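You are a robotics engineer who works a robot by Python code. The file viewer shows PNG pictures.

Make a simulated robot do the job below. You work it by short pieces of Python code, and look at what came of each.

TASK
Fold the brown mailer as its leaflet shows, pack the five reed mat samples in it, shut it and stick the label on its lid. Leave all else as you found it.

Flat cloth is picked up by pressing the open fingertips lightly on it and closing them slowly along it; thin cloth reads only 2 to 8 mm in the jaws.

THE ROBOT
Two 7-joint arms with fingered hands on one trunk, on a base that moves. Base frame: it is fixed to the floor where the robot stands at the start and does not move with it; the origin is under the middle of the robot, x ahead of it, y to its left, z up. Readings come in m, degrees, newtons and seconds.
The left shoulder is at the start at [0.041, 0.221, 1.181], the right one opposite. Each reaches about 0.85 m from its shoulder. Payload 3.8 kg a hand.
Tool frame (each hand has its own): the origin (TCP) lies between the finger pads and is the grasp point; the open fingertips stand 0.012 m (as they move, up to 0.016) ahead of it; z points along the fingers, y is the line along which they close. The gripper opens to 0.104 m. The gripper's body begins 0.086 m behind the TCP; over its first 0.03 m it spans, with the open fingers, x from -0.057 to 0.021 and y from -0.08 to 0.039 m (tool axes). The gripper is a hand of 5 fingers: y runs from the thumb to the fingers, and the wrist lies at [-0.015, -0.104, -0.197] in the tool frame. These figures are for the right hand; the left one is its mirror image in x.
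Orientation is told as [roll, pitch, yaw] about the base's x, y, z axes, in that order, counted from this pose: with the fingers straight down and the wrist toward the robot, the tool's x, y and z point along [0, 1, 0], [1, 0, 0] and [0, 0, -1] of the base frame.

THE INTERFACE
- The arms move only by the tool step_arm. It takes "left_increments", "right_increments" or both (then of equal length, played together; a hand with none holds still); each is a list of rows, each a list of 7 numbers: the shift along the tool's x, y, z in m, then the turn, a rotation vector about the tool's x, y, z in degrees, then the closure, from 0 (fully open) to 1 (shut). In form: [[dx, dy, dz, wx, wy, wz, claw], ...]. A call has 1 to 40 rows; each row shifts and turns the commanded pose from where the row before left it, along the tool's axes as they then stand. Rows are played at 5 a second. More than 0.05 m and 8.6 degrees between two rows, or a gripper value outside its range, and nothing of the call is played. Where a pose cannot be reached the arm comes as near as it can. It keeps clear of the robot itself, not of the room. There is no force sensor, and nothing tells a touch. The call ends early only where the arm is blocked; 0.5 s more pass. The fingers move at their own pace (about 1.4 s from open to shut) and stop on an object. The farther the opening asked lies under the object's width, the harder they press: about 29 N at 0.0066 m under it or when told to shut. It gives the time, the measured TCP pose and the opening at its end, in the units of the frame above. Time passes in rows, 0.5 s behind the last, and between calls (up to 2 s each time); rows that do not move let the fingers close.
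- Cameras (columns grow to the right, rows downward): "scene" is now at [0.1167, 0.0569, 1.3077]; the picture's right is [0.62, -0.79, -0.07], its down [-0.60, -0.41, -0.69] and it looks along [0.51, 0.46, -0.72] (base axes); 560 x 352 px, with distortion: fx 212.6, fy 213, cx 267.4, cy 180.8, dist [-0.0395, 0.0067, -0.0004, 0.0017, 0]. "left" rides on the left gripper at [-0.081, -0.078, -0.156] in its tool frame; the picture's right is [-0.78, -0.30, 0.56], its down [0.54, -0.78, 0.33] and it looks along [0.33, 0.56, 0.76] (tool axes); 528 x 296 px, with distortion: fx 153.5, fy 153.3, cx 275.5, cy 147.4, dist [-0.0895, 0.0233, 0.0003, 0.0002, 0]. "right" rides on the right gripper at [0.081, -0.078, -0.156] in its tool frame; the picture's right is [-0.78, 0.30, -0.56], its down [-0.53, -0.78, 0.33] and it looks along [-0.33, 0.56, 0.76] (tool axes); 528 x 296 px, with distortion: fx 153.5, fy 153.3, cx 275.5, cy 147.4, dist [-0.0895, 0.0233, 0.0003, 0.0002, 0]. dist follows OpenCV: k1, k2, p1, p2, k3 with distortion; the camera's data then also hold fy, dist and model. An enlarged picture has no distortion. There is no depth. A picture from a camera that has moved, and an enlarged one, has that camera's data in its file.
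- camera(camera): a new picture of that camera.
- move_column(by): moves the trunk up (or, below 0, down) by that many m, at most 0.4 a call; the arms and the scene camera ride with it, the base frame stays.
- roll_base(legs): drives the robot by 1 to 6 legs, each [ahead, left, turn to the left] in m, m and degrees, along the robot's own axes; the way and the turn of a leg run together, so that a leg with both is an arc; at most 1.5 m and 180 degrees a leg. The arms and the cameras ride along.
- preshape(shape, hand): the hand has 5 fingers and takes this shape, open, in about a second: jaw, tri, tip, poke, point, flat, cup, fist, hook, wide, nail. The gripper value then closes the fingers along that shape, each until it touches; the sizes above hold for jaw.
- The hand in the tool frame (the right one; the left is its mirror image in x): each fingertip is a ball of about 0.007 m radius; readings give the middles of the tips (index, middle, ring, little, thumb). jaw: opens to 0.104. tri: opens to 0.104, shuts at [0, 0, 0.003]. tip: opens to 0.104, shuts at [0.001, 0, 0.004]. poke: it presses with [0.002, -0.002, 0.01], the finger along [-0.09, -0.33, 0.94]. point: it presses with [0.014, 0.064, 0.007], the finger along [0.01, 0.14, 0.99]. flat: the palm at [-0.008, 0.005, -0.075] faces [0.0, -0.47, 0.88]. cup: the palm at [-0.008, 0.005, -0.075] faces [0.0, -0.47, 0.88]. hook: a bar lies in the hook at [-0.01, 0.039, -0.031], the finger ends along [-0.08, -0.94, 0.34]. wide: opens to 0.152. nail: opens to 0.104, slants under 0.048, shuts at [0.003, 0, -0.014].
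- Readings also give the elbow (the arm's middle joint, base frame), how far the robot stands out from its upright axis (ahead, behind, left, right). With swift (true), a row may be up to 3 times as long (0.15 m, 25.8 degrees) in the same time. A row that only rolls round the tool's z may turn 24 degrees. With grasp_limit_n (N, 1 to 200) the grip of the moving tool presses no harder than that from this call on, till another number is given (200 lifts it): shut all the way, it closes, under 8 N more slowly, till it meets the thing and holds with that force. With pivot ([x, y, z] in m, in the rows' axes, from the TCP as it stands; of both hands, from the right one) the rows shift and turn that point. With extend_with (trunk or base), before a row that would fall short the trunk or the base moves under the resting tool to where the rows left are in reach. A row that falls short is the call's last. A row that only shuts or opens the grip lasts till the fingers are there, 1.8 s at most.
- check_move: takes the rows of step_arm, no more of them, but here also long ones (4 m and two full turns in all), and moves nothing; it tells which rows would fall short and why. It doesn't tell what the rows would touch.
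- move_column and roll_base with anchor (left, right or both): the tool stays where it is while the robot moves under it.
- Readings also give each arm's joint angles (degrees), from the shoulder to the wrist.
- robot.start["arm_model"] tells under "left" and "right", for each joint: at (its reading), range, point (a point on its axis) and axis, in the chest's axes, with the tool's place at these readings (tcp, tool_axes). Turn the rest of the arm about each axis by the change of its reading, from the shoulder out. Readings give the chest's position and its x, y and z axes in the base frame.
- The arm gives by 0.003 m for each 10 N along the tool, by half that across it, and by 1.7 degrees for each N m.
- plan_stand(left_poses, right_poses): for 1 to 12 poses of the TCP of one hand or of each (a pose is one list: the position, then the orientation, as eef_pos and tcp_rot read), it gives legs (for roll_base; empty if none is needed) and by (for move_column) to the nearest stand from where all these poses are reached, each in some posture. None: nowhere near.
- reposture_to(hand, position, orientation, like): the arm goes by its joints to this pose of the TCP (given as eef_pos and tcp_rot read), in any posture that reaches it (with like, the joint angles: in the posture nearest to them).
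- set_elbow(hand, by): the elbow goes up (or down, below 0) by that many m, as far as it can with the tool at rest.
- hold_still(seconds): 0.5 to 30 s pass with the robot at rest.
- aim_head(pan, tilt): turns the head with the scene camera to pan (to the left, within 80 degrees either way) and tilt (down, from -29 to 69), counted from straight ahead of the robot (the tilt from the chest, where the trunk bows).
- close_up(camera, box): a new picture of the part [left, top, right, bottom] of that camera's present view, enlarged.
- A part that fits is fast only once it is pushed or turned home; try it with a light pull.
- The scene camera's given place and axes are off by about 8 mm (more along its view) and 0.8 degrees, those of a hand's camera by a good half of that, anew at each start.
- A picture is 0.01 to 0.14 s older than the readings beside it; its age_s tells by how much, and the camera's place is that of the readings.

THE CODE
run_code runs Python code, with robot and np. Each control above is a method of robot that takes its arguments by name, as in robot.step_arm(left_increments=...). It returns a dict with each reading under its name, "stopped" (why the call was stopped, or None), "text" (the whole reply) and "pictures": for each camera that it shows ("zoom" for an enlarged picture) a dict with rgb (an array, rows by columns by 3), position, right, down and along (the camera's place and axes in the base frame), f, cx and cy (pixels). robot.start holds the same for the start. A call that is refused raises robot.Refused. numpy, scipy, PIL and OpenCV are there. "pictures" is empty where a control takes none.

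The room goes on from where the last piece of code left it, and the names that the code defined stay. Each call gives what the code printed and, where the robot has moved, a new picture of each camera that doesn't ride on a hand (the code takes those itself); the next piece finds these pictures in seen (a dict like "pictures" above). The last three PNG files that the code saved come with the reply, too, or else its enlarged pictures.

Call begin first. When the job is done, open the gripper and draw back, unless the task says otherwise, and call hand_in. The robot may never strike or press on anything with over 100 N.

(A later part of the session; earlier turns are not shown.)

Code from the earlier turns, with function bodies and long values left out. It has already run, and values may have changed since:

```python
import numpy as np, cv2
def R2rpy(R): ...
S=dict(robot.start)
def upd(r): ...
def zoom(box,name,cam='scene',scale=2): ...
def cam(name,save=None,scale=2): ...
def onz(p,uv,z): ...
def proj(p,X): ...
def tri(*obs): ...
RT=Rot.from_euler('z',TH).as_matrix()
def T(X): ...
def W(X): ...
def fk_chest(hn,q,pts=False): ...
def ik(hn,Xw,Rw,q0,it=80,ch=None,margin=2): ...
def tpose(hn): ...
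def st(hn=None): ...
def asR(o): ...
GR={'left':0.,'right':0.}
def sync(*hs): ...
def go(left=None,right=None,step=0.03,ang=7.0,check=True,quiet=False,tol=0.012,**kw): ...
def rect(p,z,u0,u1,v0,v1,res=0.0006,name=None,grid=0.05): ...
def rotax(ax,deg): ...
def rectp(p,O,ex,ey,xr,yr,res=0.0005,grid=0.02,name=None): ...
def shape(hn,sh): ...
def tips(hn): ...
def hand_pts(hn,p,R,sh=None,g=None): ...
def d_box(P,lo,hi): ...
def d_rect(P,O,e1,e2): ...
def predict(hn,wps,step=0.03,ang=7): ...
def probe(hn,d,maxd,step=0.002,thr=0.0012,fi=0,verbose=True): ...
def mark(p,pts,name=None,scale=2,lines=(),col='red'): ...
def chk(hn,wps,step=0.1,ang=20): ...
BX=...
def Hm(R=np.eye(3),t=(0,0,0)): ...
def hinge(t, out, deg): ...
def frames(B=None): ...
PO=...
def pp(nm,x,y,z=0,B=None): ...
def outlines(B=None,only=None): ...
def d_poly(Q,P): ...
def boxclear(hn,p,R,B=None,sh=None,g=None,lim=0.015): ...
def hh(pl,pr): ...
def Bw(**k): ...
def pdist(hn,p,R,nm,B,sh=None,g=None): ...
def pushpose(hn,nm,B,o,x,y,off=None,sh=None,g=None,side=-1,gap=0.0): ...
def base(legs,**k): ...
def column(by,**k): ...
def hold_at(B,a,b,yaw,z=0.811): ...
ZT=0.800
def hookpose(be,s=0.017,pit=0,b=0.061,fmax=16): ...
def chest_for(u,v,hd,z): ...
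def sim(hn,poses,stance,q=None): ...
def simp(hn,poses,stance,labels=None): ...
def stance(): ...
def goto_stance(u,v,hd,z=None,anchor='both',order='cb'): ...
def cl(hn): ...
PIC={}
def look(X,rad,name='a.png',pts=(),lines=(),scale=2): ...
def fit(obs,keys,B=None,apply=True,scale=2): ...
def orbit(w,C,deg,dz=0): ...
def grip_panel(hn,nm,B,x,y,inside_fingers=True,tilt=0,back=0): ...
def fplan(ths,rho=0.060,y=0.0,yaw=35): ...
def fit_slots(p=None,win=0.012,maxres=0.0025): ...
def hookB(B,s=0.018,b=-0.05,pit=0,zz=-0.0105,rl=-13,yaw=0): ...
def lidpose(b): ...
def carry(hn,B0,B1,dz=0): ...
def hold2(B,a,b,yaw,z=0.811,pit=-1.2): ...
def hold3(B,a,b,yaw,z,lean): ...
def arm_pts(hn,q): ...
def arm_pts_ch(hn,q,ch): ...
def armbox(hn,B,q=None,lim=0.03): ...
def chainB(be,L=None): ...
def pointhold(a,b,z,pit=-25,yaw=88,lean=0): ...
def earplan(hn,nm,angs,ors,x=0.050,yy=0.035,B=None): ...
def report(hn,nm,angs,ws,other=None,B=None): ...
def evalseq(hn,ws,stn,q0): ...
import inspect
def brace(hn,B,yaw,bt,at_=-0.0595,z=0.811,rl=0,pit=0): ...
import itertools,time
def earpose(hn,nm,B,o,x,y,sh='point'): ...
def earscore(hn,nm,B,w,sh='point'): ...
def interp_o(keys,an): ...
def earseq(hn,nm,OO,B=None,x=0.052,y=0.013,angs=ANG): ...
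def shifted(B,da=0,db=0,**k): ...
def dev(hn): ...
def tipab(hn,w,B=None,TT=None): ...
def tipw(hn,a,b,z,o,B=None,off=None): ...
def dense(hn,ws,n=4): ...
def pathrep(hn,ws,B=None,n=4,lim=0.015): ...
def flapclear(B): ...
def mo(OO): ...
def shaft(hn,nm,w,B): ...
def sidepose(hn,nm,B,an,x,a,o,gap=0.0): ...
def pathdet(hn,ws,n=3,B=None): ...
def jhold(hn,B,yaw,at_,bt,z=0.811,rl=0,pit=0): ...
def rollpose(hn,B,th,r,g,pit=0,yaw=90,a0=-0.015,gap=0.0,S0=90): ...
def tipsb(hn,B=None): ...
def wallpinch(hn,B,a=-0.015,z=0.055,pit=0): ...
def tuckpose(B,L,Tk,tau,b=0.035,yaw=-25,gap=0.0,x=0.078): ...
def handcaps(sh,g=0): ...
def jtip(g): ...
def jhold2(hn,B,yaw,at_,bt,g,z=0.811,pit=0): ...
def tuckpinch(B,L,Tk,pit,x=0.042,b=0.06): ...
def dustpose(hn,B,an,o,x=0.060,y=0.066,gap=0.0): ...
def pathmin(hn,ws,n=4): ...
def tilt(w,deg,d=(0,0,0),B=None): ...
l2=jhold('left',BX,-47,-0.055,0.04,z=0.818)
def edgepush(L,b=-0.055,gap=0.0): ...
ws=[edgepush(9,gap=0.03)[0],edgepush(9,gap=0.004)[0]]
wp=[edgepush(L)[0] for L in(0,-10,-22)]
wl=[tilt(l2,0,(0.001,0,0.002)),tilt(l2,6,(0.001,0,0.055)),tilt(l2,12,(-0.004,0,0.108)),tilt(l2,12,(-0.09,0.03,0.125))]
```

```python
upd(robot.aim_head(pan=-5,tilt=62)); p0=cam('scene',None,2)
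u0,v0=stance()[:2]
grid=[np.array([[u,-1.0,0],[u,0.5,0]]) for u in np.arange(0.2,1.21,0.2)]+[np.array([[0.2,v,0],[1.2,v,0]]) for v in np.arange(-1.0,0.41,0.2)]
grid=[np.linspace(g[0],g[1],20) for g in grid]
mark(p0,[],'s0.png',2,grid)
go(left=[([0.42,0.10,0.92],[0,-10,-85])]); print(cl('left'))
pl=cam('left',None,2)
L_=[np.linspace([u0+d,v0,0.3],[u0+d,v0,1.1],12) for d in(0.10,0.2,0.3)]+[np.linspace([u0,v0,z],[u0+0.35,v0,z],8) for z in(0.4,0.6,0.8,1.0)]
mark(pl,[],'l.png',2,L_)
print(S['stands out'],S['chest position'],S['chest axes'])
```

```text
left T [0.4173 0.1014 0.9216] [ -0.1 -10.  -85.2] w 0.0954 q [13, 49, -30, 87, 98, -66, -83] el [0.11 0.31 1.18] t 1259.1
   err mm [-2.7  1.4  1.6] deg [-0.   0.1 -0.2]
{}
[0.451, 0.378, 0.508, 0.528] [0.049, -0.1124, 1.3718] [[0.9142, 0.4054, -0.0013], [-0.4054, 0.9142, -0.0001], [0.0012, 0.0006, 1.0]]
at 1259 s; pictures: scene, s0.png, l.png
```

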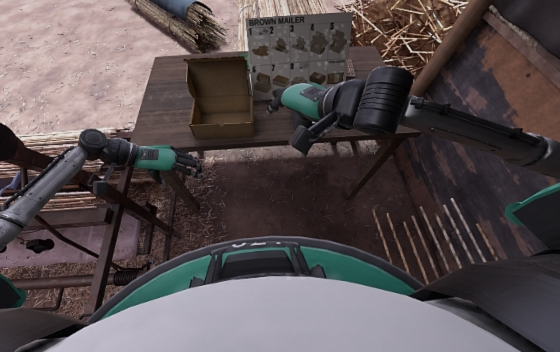

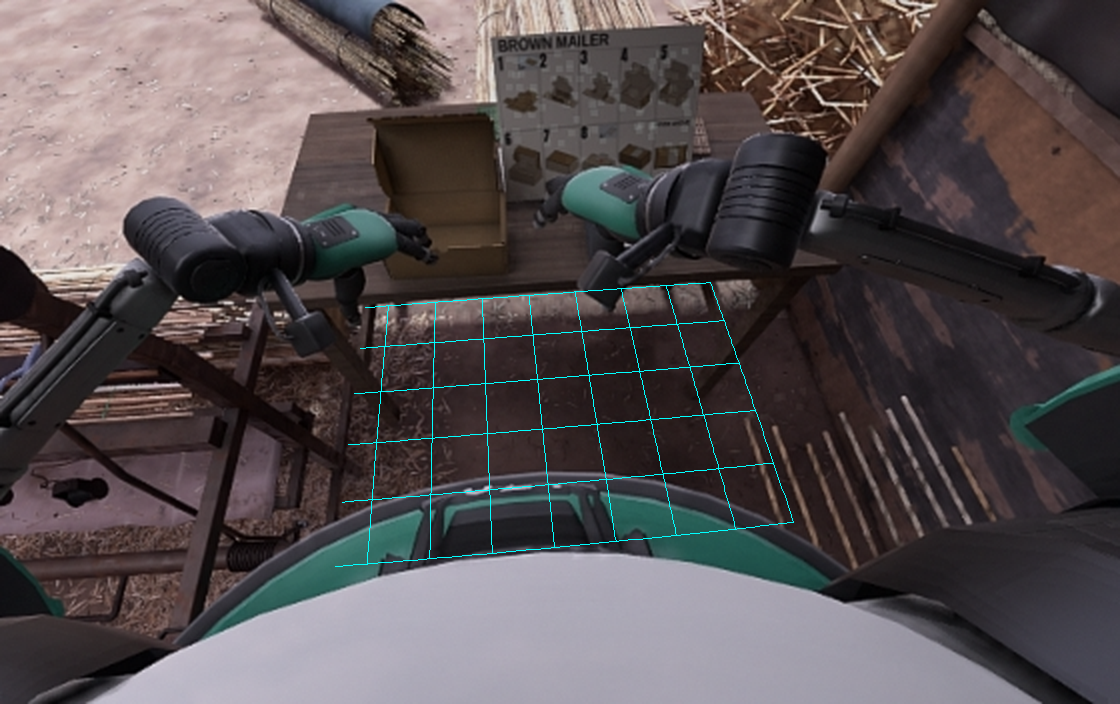

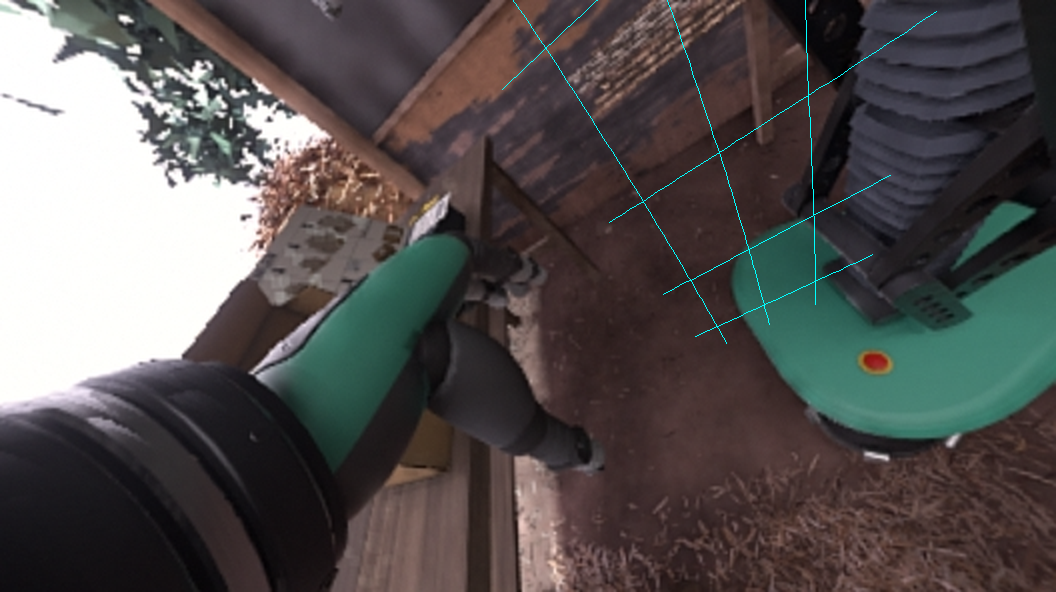

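```python
wl=[([0.46,0.08,1.08],[0,-15,-45]),([0.47,0.08,1.20],[0,-20,-15])]; wr=[([0.46,-0.30,1.20],[0,-20,15])]
pathrep('left',wl); pathrep('right',wr)
go(left=wl,right=wr)
for hn in('left','right'):
    A=np.vstack([hand_pts(hn,*tpose(hn)),arm_pts(hn,S[hn+'_joint angles'])]); print(hn,'zmin',(A[:,2]-A[:,3]).min().round(3),'v',(A[:,1]-A[:,3]).min().round(3),(A[:,1]+A[:,3]).max().round(3))
```

```text
left {} q [11, 65, -10, 138, 40, -62, 38] emax 0.0002
right {} q [41, 77, -45, 141, 37, -57, 56] emax 0.0000
left T [0.4669 0.08   1.2015] [  0.  -20.2 -15.3] w 0.0954 q [9, 62, -8, 139, 40, -64, 36] el [0.09 0.36 1.24] t 1264.0
   err mm [-3.1  0.   1.5] deg [-0.1 -0.2 -0.3]
right T [ 0.4563 -0.2997  1.2001] [ -0.1 -20.1  14.8] w 0.0965 q [40, 77, -44, 141, 37, -58, 56] el [ 0.11 -0.62  1.32] t 1264.0
   err mm [-3.7  0.3  0.1] deg [-0.1 -0.1 -0.2]
left zmin 1.162 v 0.008 0.425
right zmin 1.168 v -0.687 -0.227
at 1264 s; pictures: scene
```

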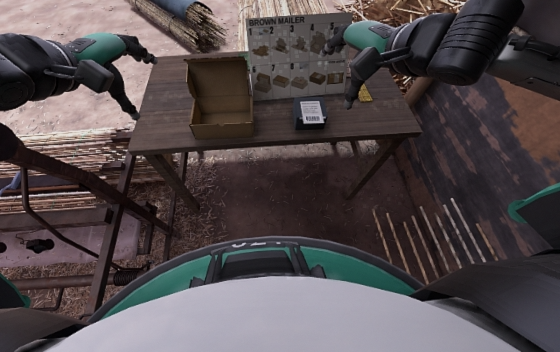

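```python
upd(robot.set_elbow(hand='left',by=-0.07)); st('left')
base([[0,-0.08,0]]); base([[0.33,0,0]]); sync(); print(stance(),cl('left'),cl('right'))
upd(robot.aim_head(pan=0,tilt=45)); p0=cam('scene','s0.png',2)
pl=cam('left','l.png',2); pr=cam('right','r.png',2)
```

```text
left T [0.467  0.0795 1.2016] [  0.  -20.3 -15.4] w 0.0954 q [6, 46, -2, 139, 37, -73, 24] el [0.09 0.31 1.17] t 1266.9
base None [ 0.029 -0.207  0.   ] -0.3
base None [ 0.359 -0.204  0.   ] 0.0
(np.float64(0.35883229918502), np.float64(-0.20354788395262766), 0.0, 1.3703) {} {}
at 1274 s; pictures: scene, s0.png, l.png, r.png
```

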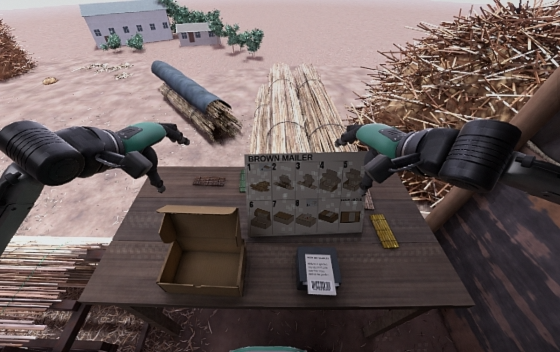

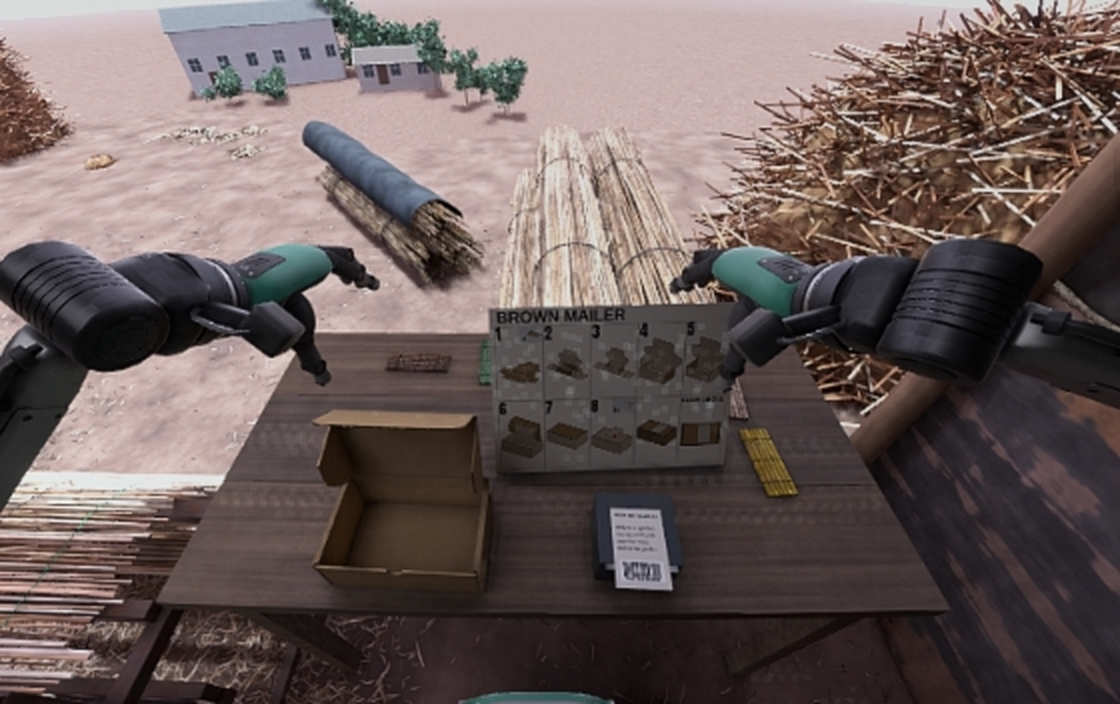

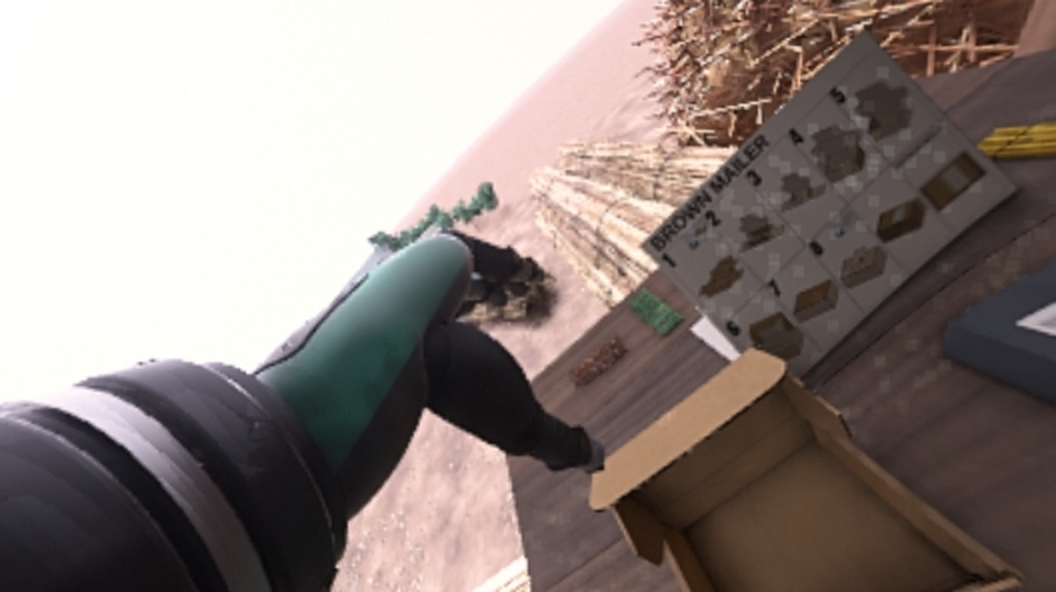

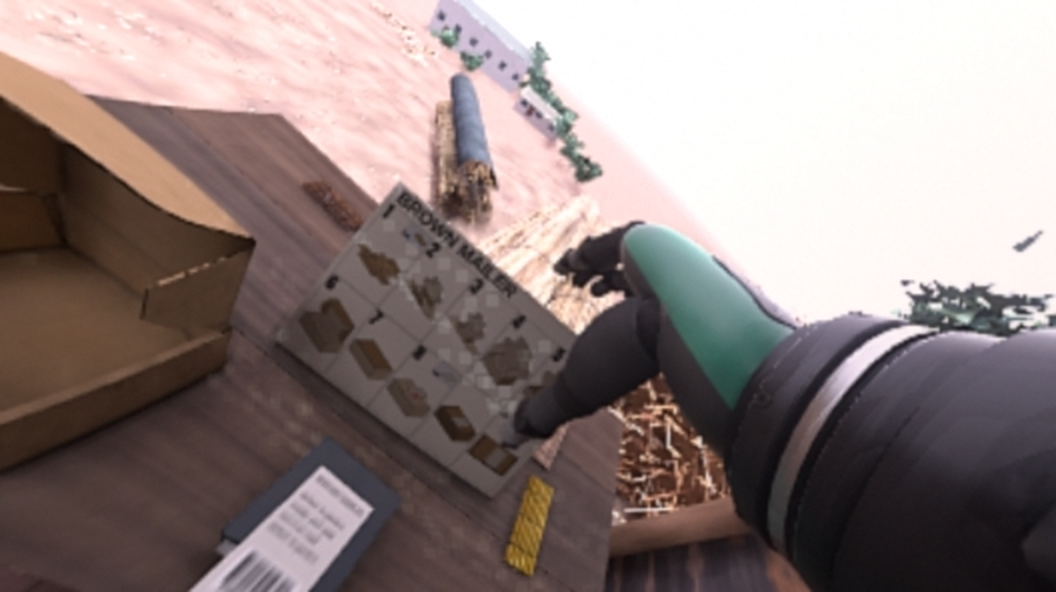

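```python
def h2(x,y): return ((x+0.5)/2-0.5,(y+0.5)/2-0.5)
print(tri((p0,h2(489,308)),(pl,h2(641,248)),(pr,h2(399,182))))
print(tri((p0,h2(731,303)),(pl,h2(863,28))))
print(tri((p0,h2(723,466)),(pl,h2(1019,190)),(pr,h2(492,497))))
print(tri((p0,h2(498,473)),(pr,h2(275,340))))
w=[([0.99,0.0,1.19],[0,-5,-55])]; pathrep('left',w); print(chk('left',w))
```

```text
(array([0.963 , 0.2885, 1.0707]), [0.004444905033677116, 0.0026343608782921366, 0.0018277706143063034])
(array([ 1.1202, -0.0676,  1.0864]), [0.0014459725451798115, 0.0014459725451799938])
(array([ 1.0119, -0.1452,  0.8179]), [0.004206018631742292, 0.0037063949182006466, 0.0068722211728676486])
(array([0.8344, 0.2235, 0.8131]), [0.0008182170296731269, 0.0008182170296729632])
left {} q [64, 28, -31, 59, 72, -81, -42] emax 0.0002
every row is in reach
at 1276 s; pictures: scene
```

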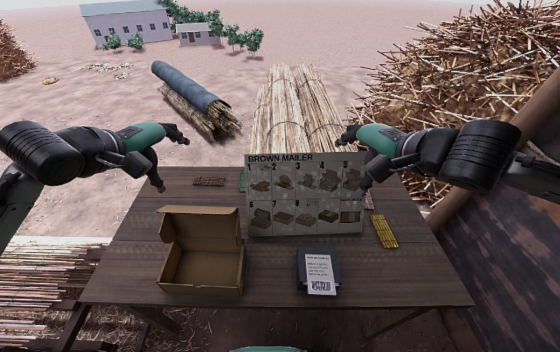

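```python
go(left=w); pl=cam('left','l.png',2); PIC['behind']=pl
px=proj(pl,W([1.14,-0.15,0.81]))[0]; print(px)
z=zoom([px[0]-70,px[1]-45,px[0]+70,px[1]+45],None,cam='left'); PIC['bz']=z
rect(z,0.81,0.95,1.30,-0.45,0.2,res=0.0006,name='a.png')
look([0.73,0,0.86],0.2,'b.png',lines=outlines(only=['L','Tk','F','base']))
```

```text
left T [ 0.9922 -0.0002  1.1888] [ -0.2  -4.8 -55. ] w 0.0954 q [64, 26, -29, 58, 70, -82, -43] el [0.62 0.13 1.28] t 1280.2
   err mm [ 2.2 -0.2 -1.2] deg [ 0.   0.3 -0. ]
[311.2423 159.9078]
at 1281 s; pictures: scene, l.png, a.png, b.png
```

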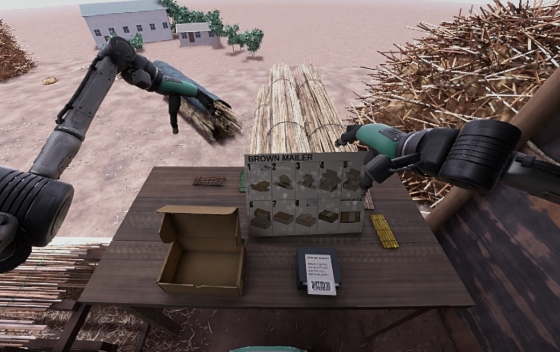

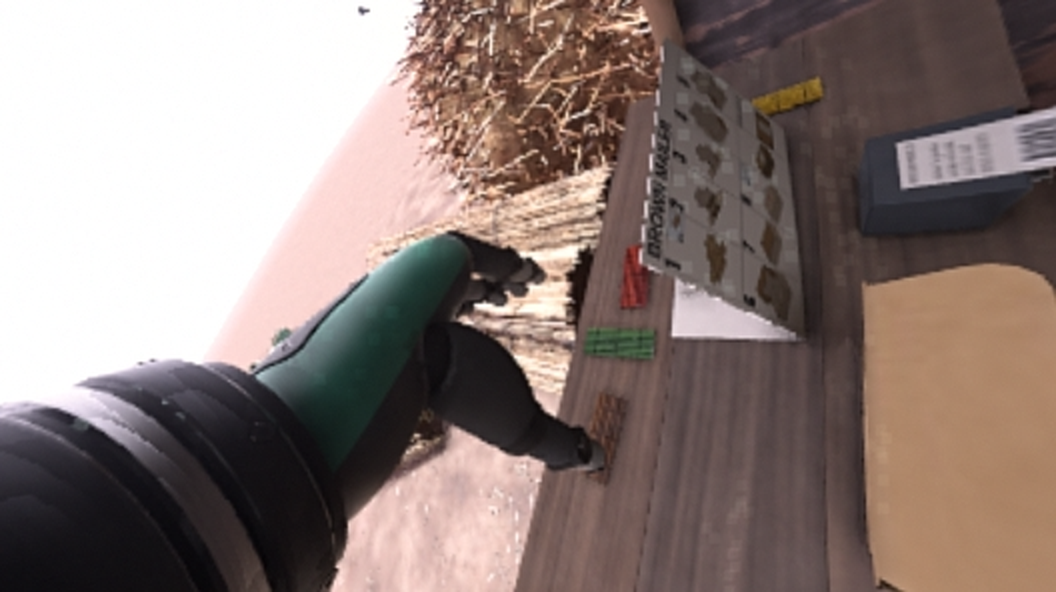

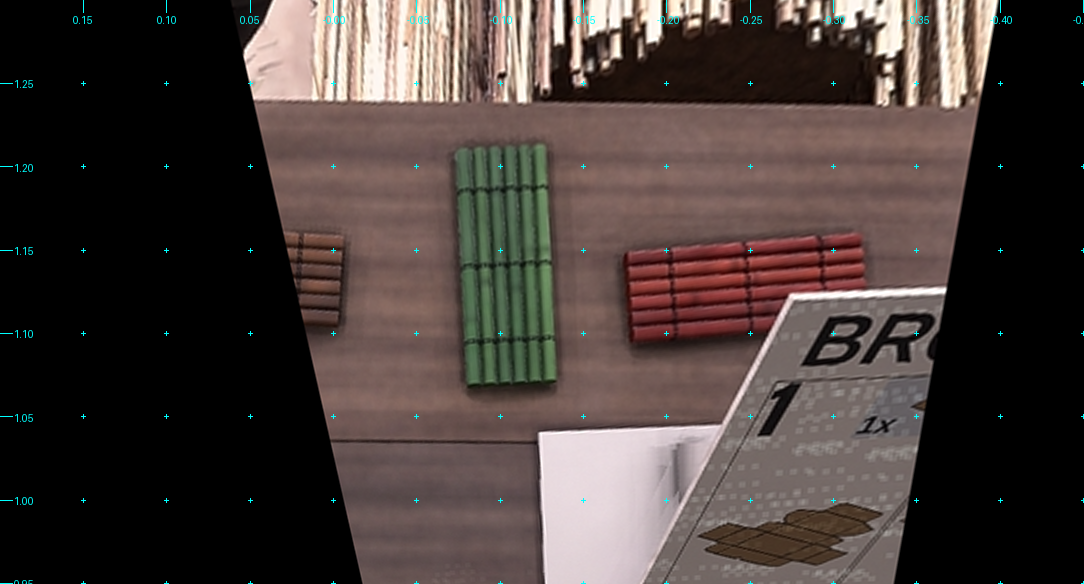

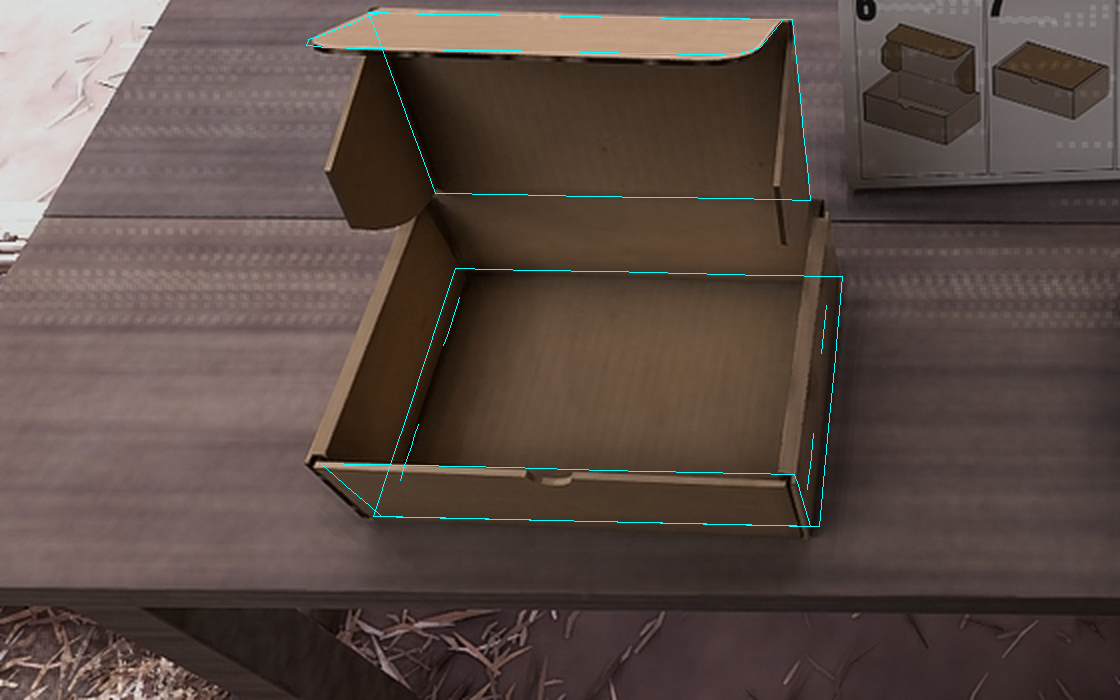

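```python
P=fk_chest('left',np.array([0,0,0,2,0,0,0.]),True)[2]; print(P.round(3)); print('sh-wr',np.linalg.norm(P[1]-P[5]))
def wp(p,o): return W(p).tolist()+R2rpy(RT@asR(o)).tolist()
for p_,o in(([1.137,0.066,0.812],[0,0,0]),([1.11,-0.105,0.812],[0,0,-88]),([1.125,-0.207,0.812],[0,0,-35]),([1.13,-0.27,0.812],[0,0,-90])):
    r=robot.plan_stand(left_poses=[wp(p_,o)]); print(p_,o,r['text'][:300])
print(stance(),T(S['chest position']))
z=zoom([300,120,420,190],'a.png',cam='left')
```

```text
[[ 0.04   0.152  0.   ]
 [ 0.04   0.221  0.   ]
 [ 0.04   0.221 -0.087]
 [ 0.069  0.221 -0.292]
 [ 0.044  0.221 -0.398]
 [ 0.051  0.221 -0.621]
 [ 0.053  0.221 -0.676]]
sh-wr 0.621028369713852
[1.137, 0.066, 0.812] [0, 0, 0] legs: [[0.075, 0.0, 0.0], [0.0, 0.0, -15.0]]
by: -0.3
[1.11, -0.105, 0.812] [0, 0, -88] legs: [[0.075, 0.0, 0.0], [0.0, 0.0, -30.0]]
by: -0.3
[1.125, -0.207, 0.812] [0, 0, -35] legs: [[0.075, 0.0, 0.0], [0.0, 0.0, -15.0]]
by: -0.3
[1.13, -0.27, 0.812] [0, 0, -90] legs: [[0.075, 0.0, 0.0], [0.0, 0.0, -60.0]]
by: -0.3
(np.float64(0.3587409446392557), np.float64(-0.20350721028832006), 0.0, 1.3707) [ 0.3317 -0.2034  1.3707]
at 1283 s; pictures: scene, a.png
```

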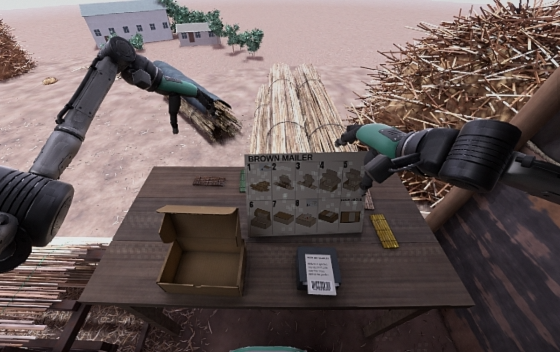

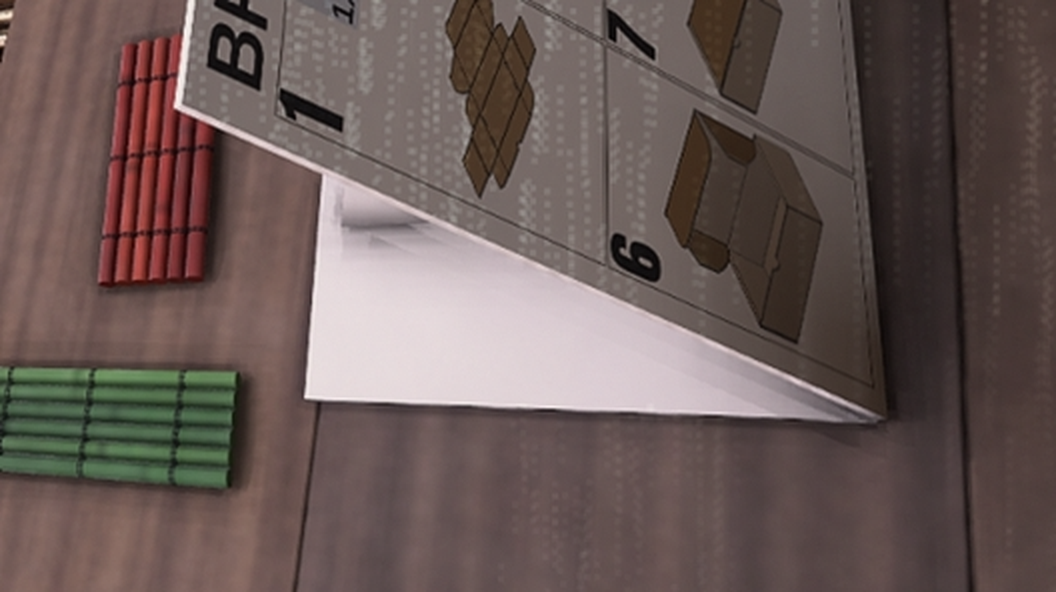

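```python
def obst(Pr):
    P=Pr[:,:3];r=Pr[:,3]
    return dict(roller=(d_box(P,[0.385,0.44,1.075],[0.49,1.5,1.18])-r).min(),
      post=(d_box(P,[0.41,0.445,0],[0.53,0.55,1.1])-r).min(),
      frame=(d_box(P,[0.0,0.445,0],[1.0,0.55,0.72])-r).min(),
      leaflet=min((d_rect(P,[0.845,-0.123,0.803],[0.012,-0.425,0],[0.152,0.004,0.282])-r).min(),(d_box(P,[0.85,-0.55,0.8],[1.05,-0.12,0.806])-r).min(),(d_box(P,[0.94,-0.48,0.8],[1.045,-0.19,0.93])-r).min(),(d_box(P,[0.95,-0.48,0.8],[1.02,-0.19,1.03])-r).min()),
      disp=(d_box(P,[0.62,-0.43,0.8],[0.79,-0.29,0.885])-r).min(),
      wall=(d_box(P,[-1,-2,0],[1.1,-0.98,2])-r).min(),
      table=(d_box(P,[0.627,-0.83,0.77],[1.25,0.372,ZT])-r).min())
goto_stance(*stance()[:3],1.22,anchor='both',order='c'); sync()
w=[([0.76,-0.45,1.12],[0,-5,60]),([0.70,-0.50,1.02],[0,5,100])]; pathrep('right',w); print(chk('right',w))
```

```text
col None [ 0.353 -0.204  1.219] [-0.29, 0.166]
left err [ 3.   0.2 -2.1] [0.  0.3 0.2] {}
right err [ 0.7  0.8 -0.2] [-0.   0.1 -0. ] {}
left T [0.993  0.0002 1.1879] [ -0.2  -4.8 -54.8] w 0.0954 q [84, 25, -27, 57, 70, -95, -35] el [0.66 0.13 1.19] t 1288.3
right T [ 0.7897 -0.3793  1.2013] [  0.  -20.   14.8] w 0.0965 q [66, 69, -30, 139, 66, -81, 46] el [ 0.51 -0.69  1.18] t 1288.3
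right {} q [38, 88, -31, 118, 120, -83, -72] emax 0.0001
every row is in reach
at 1289 s; pictures: scene
```

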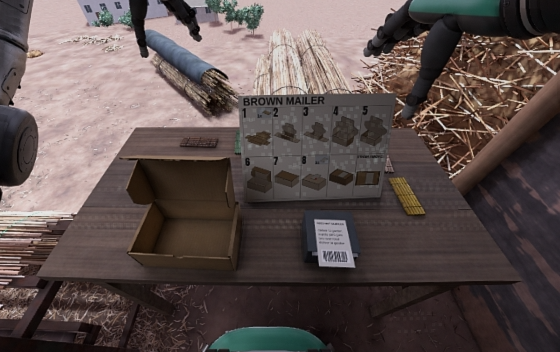

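```python
go(right=w); pr=cam('right',None,2); u0,v0=stance()[:2]
L_=[np.linspace([u0+d,v0,0.5],[u0+d,v0,1.2],12) for d in(0.10,0.15,0.2)]+[np.linspace([u0,v0,z],[u0+0.3,v0,z],8) for z in(0.7,0.8,0.9,1.0,1.1)]
mark(pr,[],'r.png',2,L_)
im=rectp(pr,[u0,v0,0.8],[-1,0,0],[0,0,1],(-0.45,0.25),(-0.35,0.45),res=0.001,grid=0.05,name='a.png')
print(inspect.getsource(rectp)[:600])
```

```text
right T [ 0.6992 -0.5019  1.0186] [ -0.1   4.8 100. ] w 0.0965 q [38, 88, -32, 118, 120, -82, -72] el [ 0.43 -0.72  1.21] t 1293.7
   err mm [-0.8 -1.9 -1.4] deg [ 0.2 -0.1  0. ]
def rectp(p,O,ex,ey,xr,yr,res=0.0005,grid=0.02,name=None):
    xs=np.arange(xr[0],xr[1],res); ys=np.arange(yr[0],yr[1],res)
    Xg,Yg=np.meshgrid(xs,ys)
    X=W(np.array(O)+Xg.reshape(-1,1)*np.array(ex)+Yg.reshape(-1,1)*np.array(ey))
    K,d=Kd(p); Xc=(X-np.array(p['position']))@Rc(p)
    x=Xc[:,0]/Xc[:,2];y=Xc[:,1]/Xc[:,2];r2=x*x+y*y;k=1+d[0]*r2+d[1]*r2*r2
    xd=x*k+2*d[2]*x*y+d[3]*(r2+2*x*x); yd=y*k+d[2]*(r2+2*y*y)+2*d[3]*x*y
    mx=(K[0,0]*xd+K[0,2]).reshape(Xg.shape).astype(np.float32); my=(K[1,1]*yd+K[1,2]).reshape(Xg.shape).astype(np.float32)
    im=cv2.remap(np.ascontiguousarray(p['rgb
at 1294 s; pictures: scene, r.png, a.png
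```

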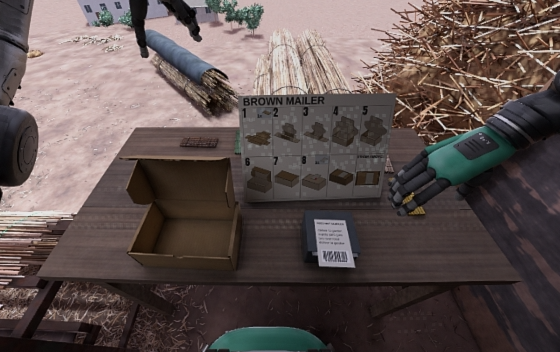

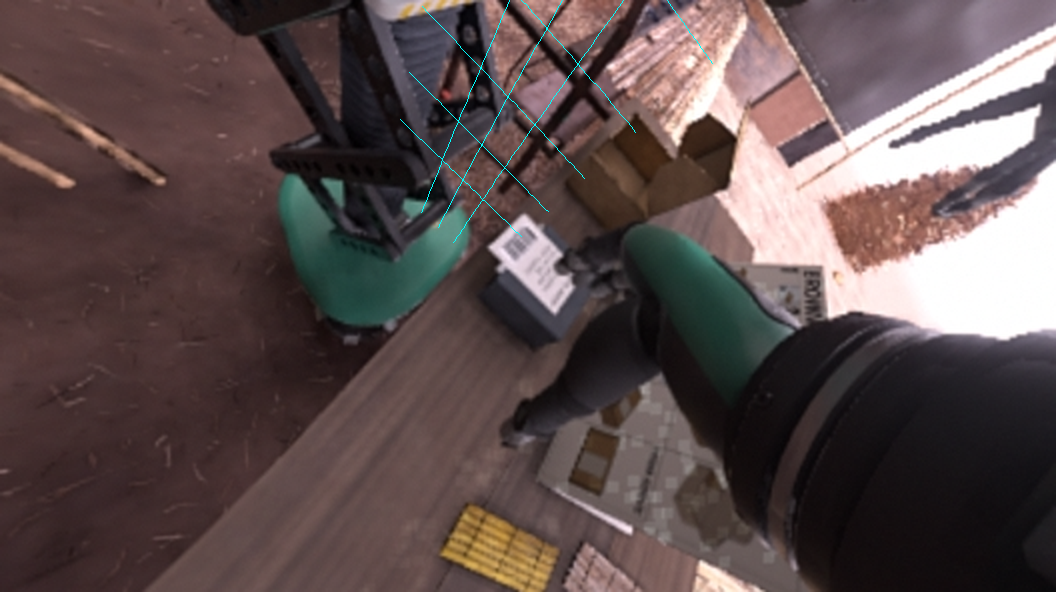

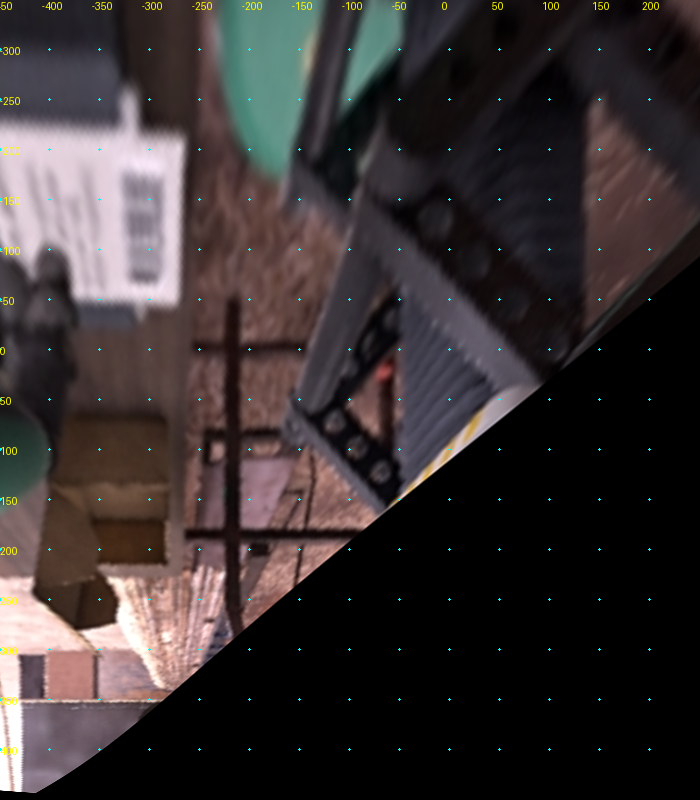

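```python
PIC['r_side']=pr
go(right=[([0.72,-0.52,1.05],[0,5,125])],quiet=True); pr2=cam('right','r.png',2); st('right')
upd(robot.aim_head(pan=-30,tilt=45))
go(right=[([0.78,-0.47,1.13],[0,-5,50])],quiet=True)
pa=look([0.97,-0.645,0.805],0.16,None); rect(pa,0.807,0.78,1.18,-0.80,-0.48,res=0.0005,name='a.png')
pr=cam('right',None,2); rect(pr,0.807,0.78,1.18,-0.80,-0.48,res=0.0005,name='b.png')
```

```text
right T [ 0.7203 -0.5201  1.0503] [ -0.3   5.1 125.1] w 0.0965 q [49, 71, -31, 106, 115, -110, -87] el [ 0.49 -0.7   1.16] t 1297.7
at 1303 s; pictures: scene, r.png, a.png, b.png
```

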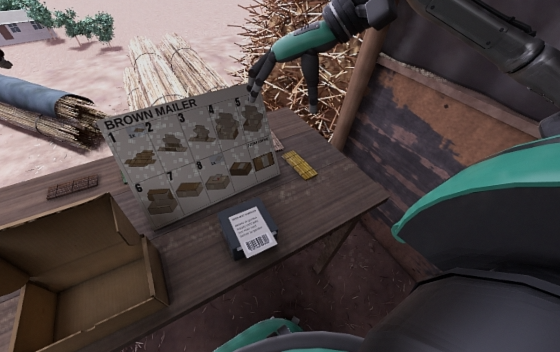

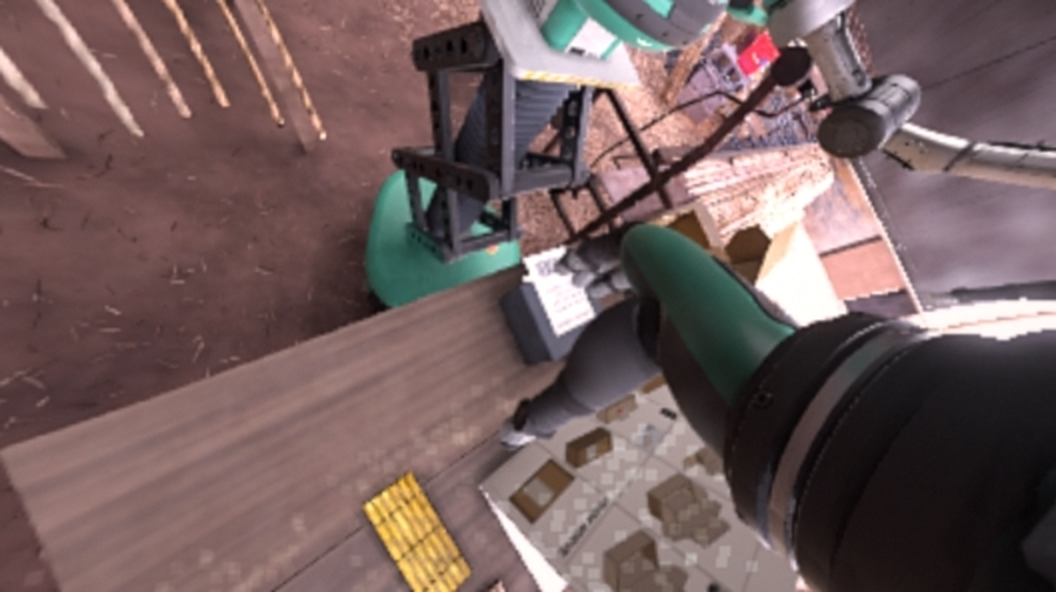

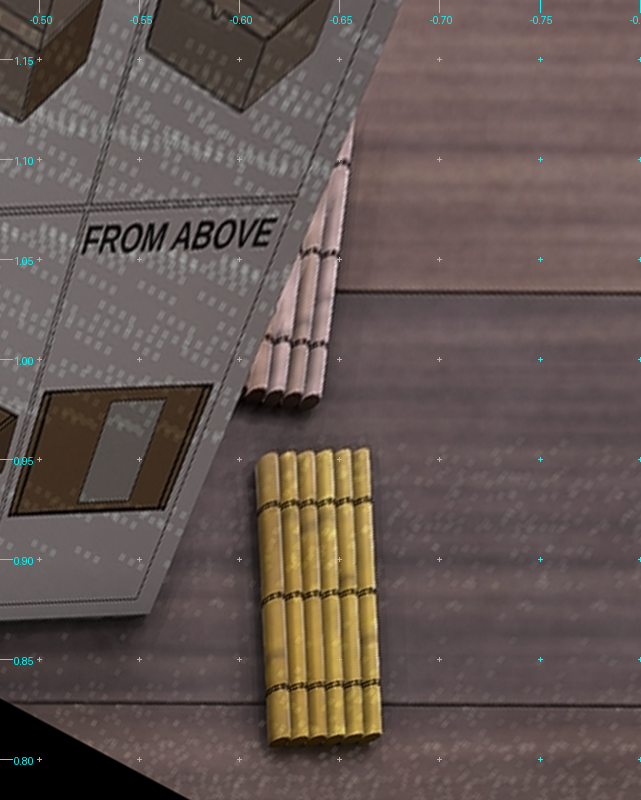

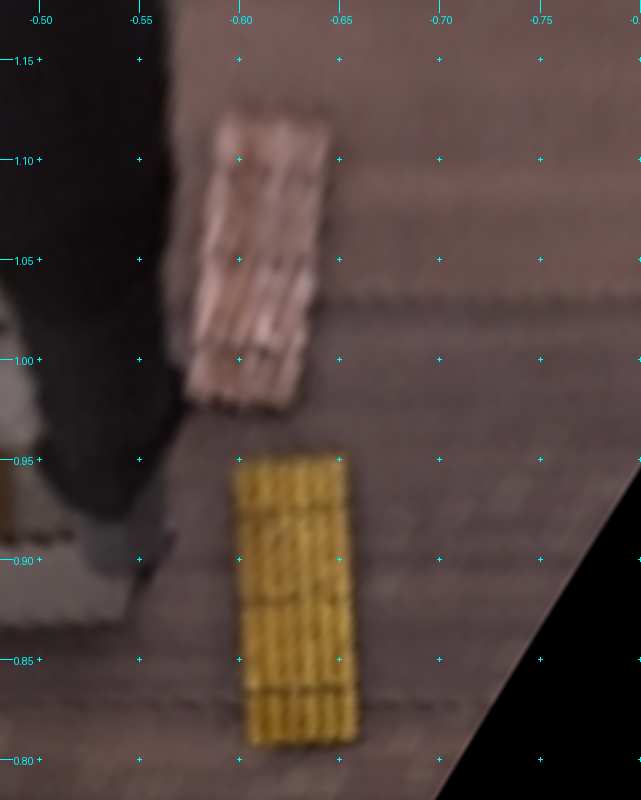

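```python
for a,b in(((160,180),(322,135)),((68,183),(281,122))):
    X,r_=tri((PIC['r_side'],h2(*a)),(pr2,h2(*b))); print(T(X).round(3),np.round(r_,3))
print('trestle foot',T(onz(pr2,h2(308,148),0)).round(2),T(onz(pr2,h2(55,155),0)).round(2))
MAT={'yellow':(0.8805,-0.634,2.3),'pink':(1.05,-0.615,-6.8),'green':(1.141,-0.103,3.0),'brown':(1.137,0.066,88),'red':(1.127,-0.247,94.5)}
def matgrip(nm,yaw_off,ds=0.0,z=0.8105,pit=-1,rl=0):
    u,v,a=MAT[nm]; d=rotax([0,0,1],a)@[ds,0,0]; return (np.array([u,v,z])+d,asR([rl,pit,a+yaw_off]))
wy=matgrip('yellow',90); wp_=matgrip('pink',90,ds=-0.01)
q0=np.array([70,20,-90,60,120,-50,-70.])
for stn in((0.42,-0.30,0,1.22),(0.43,-0.30,15,1.2),(0.43,-0.35,15,1.2),(0.43,-0.35,25,1.2),(0.45,-0.40,10,1.2),(0.43,-0.28,30,1.15)):
    print(stn,[(q.round(0).astype(int).tolist(),round(float(e),3),k,round(float(d),3)) for q,e,k,d in sim('right',[wy,wp_],stn,q0)])
```

```text
[ 0.309 -0.525  0.727] [0.002 0.002]
[ 0.311 -0.574  0.759] [0.003 0.003]
trestle foot [-0.21 -0.45  0.  ] [-0.21 -0.98  0.  ]
(0.42, -0.3, 0, 1.22) [([67, 61, -87, 69, 126, -67, -100], 0.0, 'leaflet', 0.145), ([74, 23, -84, 9, 128, -77, -108], 0.033, 'leaflet', 0.11)]
(0.43, -0.3, 15, 1.2) [([64, 90, -90, 89, 136, -58, -103], 0.0, 'wall', 0.138), ([70, 59, -86, 45, 134, -69, -99], 0.0, 'leaflet', 0.13)]
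(0.43, -0.35, 15, 1.2) [([65, 88, -91, 95, 131, -54, -95], 0.0, 'wall', 0.091), ([71, 59, -86, 54, 132, -64, -92], 0.0, 'leaflet', 0.128)]
(0.43, -0.35, 25, 1.2) [([65, 102, -98, 100, 140, -49, -103], 0.0, 'wall', 0.103), ([69, 77, -91, 65, 140, -58, -94], 0.0, 'leaflet', 0.129)]
(0.45, -0.4, 10, 1.2) [([68, 80, -92, 101, 122, -50, -84], 0.0, 'wall', 0.041), ([73, 53, -88, 61, 126, -59, -83], 0.0, 'wall', 0.127)]
(0.43, -0.28, 30, 1.15) [([72, 119, -102, 98, 143, -62, -112], 0.0, 'leaflet', 0.144), ([74, 93, -95, 66, 145, -67, -101], 0.0, 'leaflet', 0.13)]
at 1303 s; pictures: none, as the robot has not moved
```

```python
wp_=matgrip('pink',90,ds=-0.018)
for stn in((0.45,-0.31,5,1.2),(0.45,-0.31,5,1.17),(0.44,-0.28,12,1.18)):
    print(stn,[(q.round(0).astype(int).tolist(),round(float(e),3),k,round(float(d),3)) for q,e,k,d in sim('right',[wy,wp_],stn,q0)])
def armbox_ch(hn,q,ch,B=None):
    H=arm_pts_ch(hn,q,ch); F=frames(B); m=9
    for k in('L','Tk','DL','DR','F'):
        Q=(H[:,:3]-F[k][:3,3])@F[k][:3,:3]; m=min(m,(d_poly(Q,PO[k])-H[:,3]).min())
    return m
def bestpost(hn,w,stn,seeds):
    ch=chest_for(*stn); out=[]
    for s in seeds:
        q,e=ik(hn,W(w[0]),RT@asR(w[1]),np.array(s,float),ch=ch,it=50)
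        if e>0.002: continue
        o=obst(arm_pts_ch(hn,q,ch)); o['box']=armbox_ch(hn,q,ch); k=min(o,key=o.get); out.append((round(float(o[k]),3),k,q.round(0).astype(int).tolist()))
    return sorted(out,reverse=True)
seedsL=[[60,30,-30,60,70,-80,-40],[70,50,-70,60,100,-60,-60],[80,60,-90,60,130,-60,-90]]
wb=matgrip('brown',-90); wg=matgrip('green',-90,ds=-0.018); wr=(np.array([1.125,-0.212,0.8105]),asR([0,-1,-35]))
GR['left']=0.25
for w in(wb,wg,wr): print({k:round(float(v),3) for k,v in obst(hand_pts('left',*w)).items() if v<0.1})
GR['left']=0
for stn in itertools.product((0.43,),(-0.2,-0.12,-0.05),(-15,-30),(1.2,1.25)):
    print(stn,[ (bestpost('left',w,stn,seedsL) or [None])[0] for w in(wb,wg,wr)])
```

```text
(0.45, -0.31, 5, 1.2) [([67, 77, -88, 88, 127, -61, -96], 0.0, 'wall', 0.122), ([73, 48, -85, 45, 128, -69, -95], 0.0, 'leaflet', 0.126)]
(0.45, -0.31, 5, 1.17) [([71, 82, -88, 93, 127, -63, -93], 0.0, 'wall', 0.115), ([76, 53, -85, 55, 127, -69, -90], 0.0, 'leaflet', 0.125)]
(0.44, -0.28, 12, 1.18) [([67, 90, -89, 90, 134, -63, -102], 0.0, 'leaflet', 0.145), ([73, 62, -85, 51, 132, -70, -96], 0.0, 'leaflet', 0.126)]
{'table': -0.003}
{'leaflet': 0.061, 'table': -0.003}
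{'leaflet': -0.045, 'table': -0.003}
(0.43, -0.2, -15, 1.2) [(0.075, 'box', [94, 55, -124, 68, 72, -25, 48]), None, (-0.006, 'leaflet', [92, 25, -123, 56, 97, -22, 15])]
(0.43, -0.2, -15, 1.25) [(0.083, 'box', [91, 41, -142, 54, 92, -12, 44]), None, (-0.009, 'leaflet', [79, 17, -119, 37, 112, -22, -4])]
(0.43, -0.2, -30, 1.2) [(0.073, 'box', [81, 83, -106, 81, 59, -29, 52]), (0.006, 'box', [74, 56, -91, 46, 136, -59, -86]), (0.001, 'leaflet', [94, 53, -122, 77, 71, -23, 38])]
(0.43, -0.2, -30, 1.25) [(0.093, 'box', [77, 74, -114, 71, 57, -21, 59]), (0.011, 'box', [67, 39, -89, 18, 141, -65, -99]), (-0.003, 'leaflet', [93, 40, -139, 65, 83, -10, 40])]
(0.43, -0.12, -15, 1.2) [(0.1, 'box', [93, 48, -120, 70, 61, -32, 61]), None, (-0.006, 'leaflet', [88, 12, -121, 42, 100, -26, 16])]
(0.43, -0.12, -15, 1.25) [(0.103, 'box', [89, 37, -134, 56, 71, -20, 64]), None, None]
(0.43, -0.12, -30, 1.2) [(0.095, 'box', [83, 76, -108, 85, 49, -36, 66]), (0.016, 'box', [76, 48, -92, 46, 132, -55, -79]), (0.004, 'leaflet', [95, 39, -126, 69, 73, -24, 46])]
(0.43, -0.12, -30, 1.25) [(0.113, 'box', [76, 68, -110, 75, 47, -29, 71]), (0.013, 'box', [63, 25, -26, 11, 78, -68, -93]), (0.0, 'leaflet', [90, 27, -140, 55, 91, -13, 40])]
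(0.43, -0.05, -15, 1.2) [(0.112, 'box', [91, 40, -117, 68, 58, -37, 68]), None, None]
(0.43, -0.05, -15, 1.25) [(0.108, 'box', [85, 31, -125, 54, 64, -28, 68]), None, None]
(0.43, -0.05, -30, 1.2) [(0.12, 'box', [84, 68, -107, 85, 46, -42, 73]), (0.028, 'box', [77, 38, -92, 39, 131, -54, -75]), (0.003, 'leaflet', [94, 25, -128, 57, 82, -24, 44])]
(0.43, -0.05, -30, 1.25) [(0.123, 'box', [76, 60, -108, 74, 44, -36, 77]), None, (-0.002, 'leaflet', [83, 16, -132, 39, 102, -19, 28])]
at 1303 s; pictures: none, as the robot has not moved
```

```python
wl=[([0.78,0.06,1.22],[0,-20,-15])]; pathrep('left',wl); go(left=wl,right=[([0.78,-0.50,1.17],[0,-5,55])],quiet=True)
def zmin(hn):
    A=np.vstack([hand_pts(hn,*tpose(hn)),arm_pts(hn,S[hn+'_joint angles'])]); return round(float((A[:,2]-A[:,3]).min()),3)
print(zmin('left'),zmin('right')); st()
```

```text
left {} q [37, 57, 12, 135, 69, -94, 25] emax 0.0001
1.024 1.126
left T [0.778  0.0601 1.2211] [  0.1 -20.4 -15.1] w 0.0954 q [38, 54, 12, 135, 68, -97, 24] el [0.51 0.26 1.1 ] t 1306.8
right T [ 0.7786 -0.4995  1.1696] [-0.1 -5.  55. ] w 0.0965 q [54, 82, -22, 111, 114, -80, -25] el [ 0.45 -0.71  1.2 ] t 1306.8
at 1307 s; pictures: scene
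```

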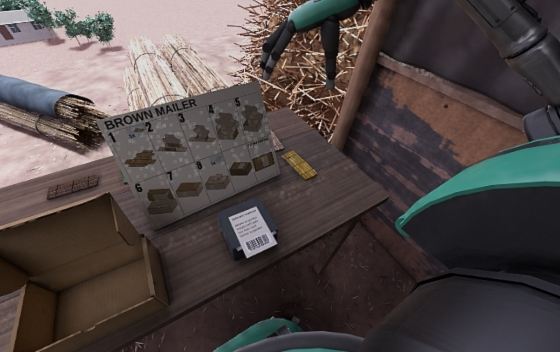

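```python
base([[0,-0.10,0]]); base([[0.085,0,0],[0,0,5]]); column(-0.025); sync(); print(stance(),cl('left'),cl('right'),armbox('left',BX,lim=0.1))
wh=(wy[0]+[0,0,0.07],wy[1]); ws=[([0.86,-0.62,1.02],[0,-3,80]),wh]
pathrep('right',ws); m,e=pathmin('right',ws); print(m,e)
if m>0.025 and e<0.003:
    go(right=[ws[0],(*wh,0.15)])
    upd(robot.aim_head(pan=-32,tilt=48))
    pa=look([0.95,-0.63,0.82],0.16,'s.png',pts=tips('right')); rect(pa,0.807,0.78,1.14,-0.74,-0.52,res=0.0005,name='a.png')
    pr=cam('right',None,2); px=proj(pr,W([0.88,-0.635,0.807]))[0]; z=zoom([px[0]-75,px[1]-50,px[0]+75,px[1]+50],None,cam='right'); rect(z,0.807,0.78,1.14,-0.74,-0.52,res=0.0005,name='b.png')
```

```text
base None [ 0.362 -0.304  0.   ] -0.1
base None [ 0.446 -0.303  0.   ] 5.1
col None [ 0.445 -0.304  1.193] [-0.265, 0.191]
(np.float64(0.4459145368585836), np.float64(-0.30274331671928767), 5.100000000000001, 1.1934) {} {} {}
right {'leaflet': (18, 1.75)} q [13, 61, -3, 94, 100, -90, -80] emax 0.0001
0.018 0.00011594669371891713
at 1314 s; pictures: scene
```

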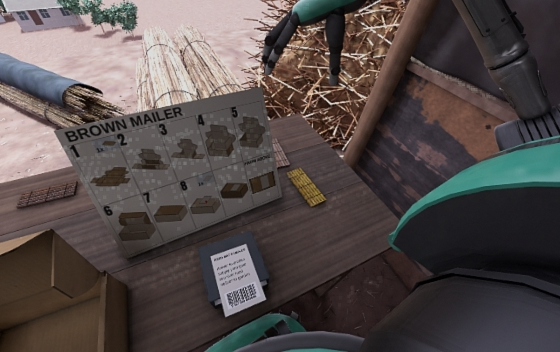

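```python
go(right=[([0.86,-0.635,1.05],[0,-3,80],0.22)],quiet=True)
wh=(wy[0]+[0,-0.005,0.06],wy[1]); m,e=pathmin('right',[wh]); print(m,e)
if m>0.025 and e<0.003:
    go(right=[wh])
    upd(robot.aim_head(pan=-32,tilt=48))
    pa=look([0.95,-0.63,0.82],0.16,'s.png',pts=tips('right')); rect(pa,0.807,0.78,1.14,-0.74,-0.52,res=0.0005,name='a.png')
    pr=cam('right',None,2); px=proj(pr,W([0.88,-0.635,0.807]))[0]; z=zoom([px[0]-75,px[1]-50,px[0]+75,px[1]+50],None,cam='right'); rect(z,0.807,0.78,1.14,-0.74,-0.52,res=0.0005,name='b.png')
```

```text
0.035 5.558681130322581e-05
right T [ 0.881  -0.6393  0.8694] [ 0.3 -1.2 92.4] w 0.0788 q [13, 58, -1, 92, 96, -93, -82] el [ 0.57 -0.76  1.04] t 1319.0
   err mm [ 0.5 -0.3 -1.1] deg [0.2 0.3 0.1]
at 1321 s; pictures: scene, s.png, a.png, b.png
```

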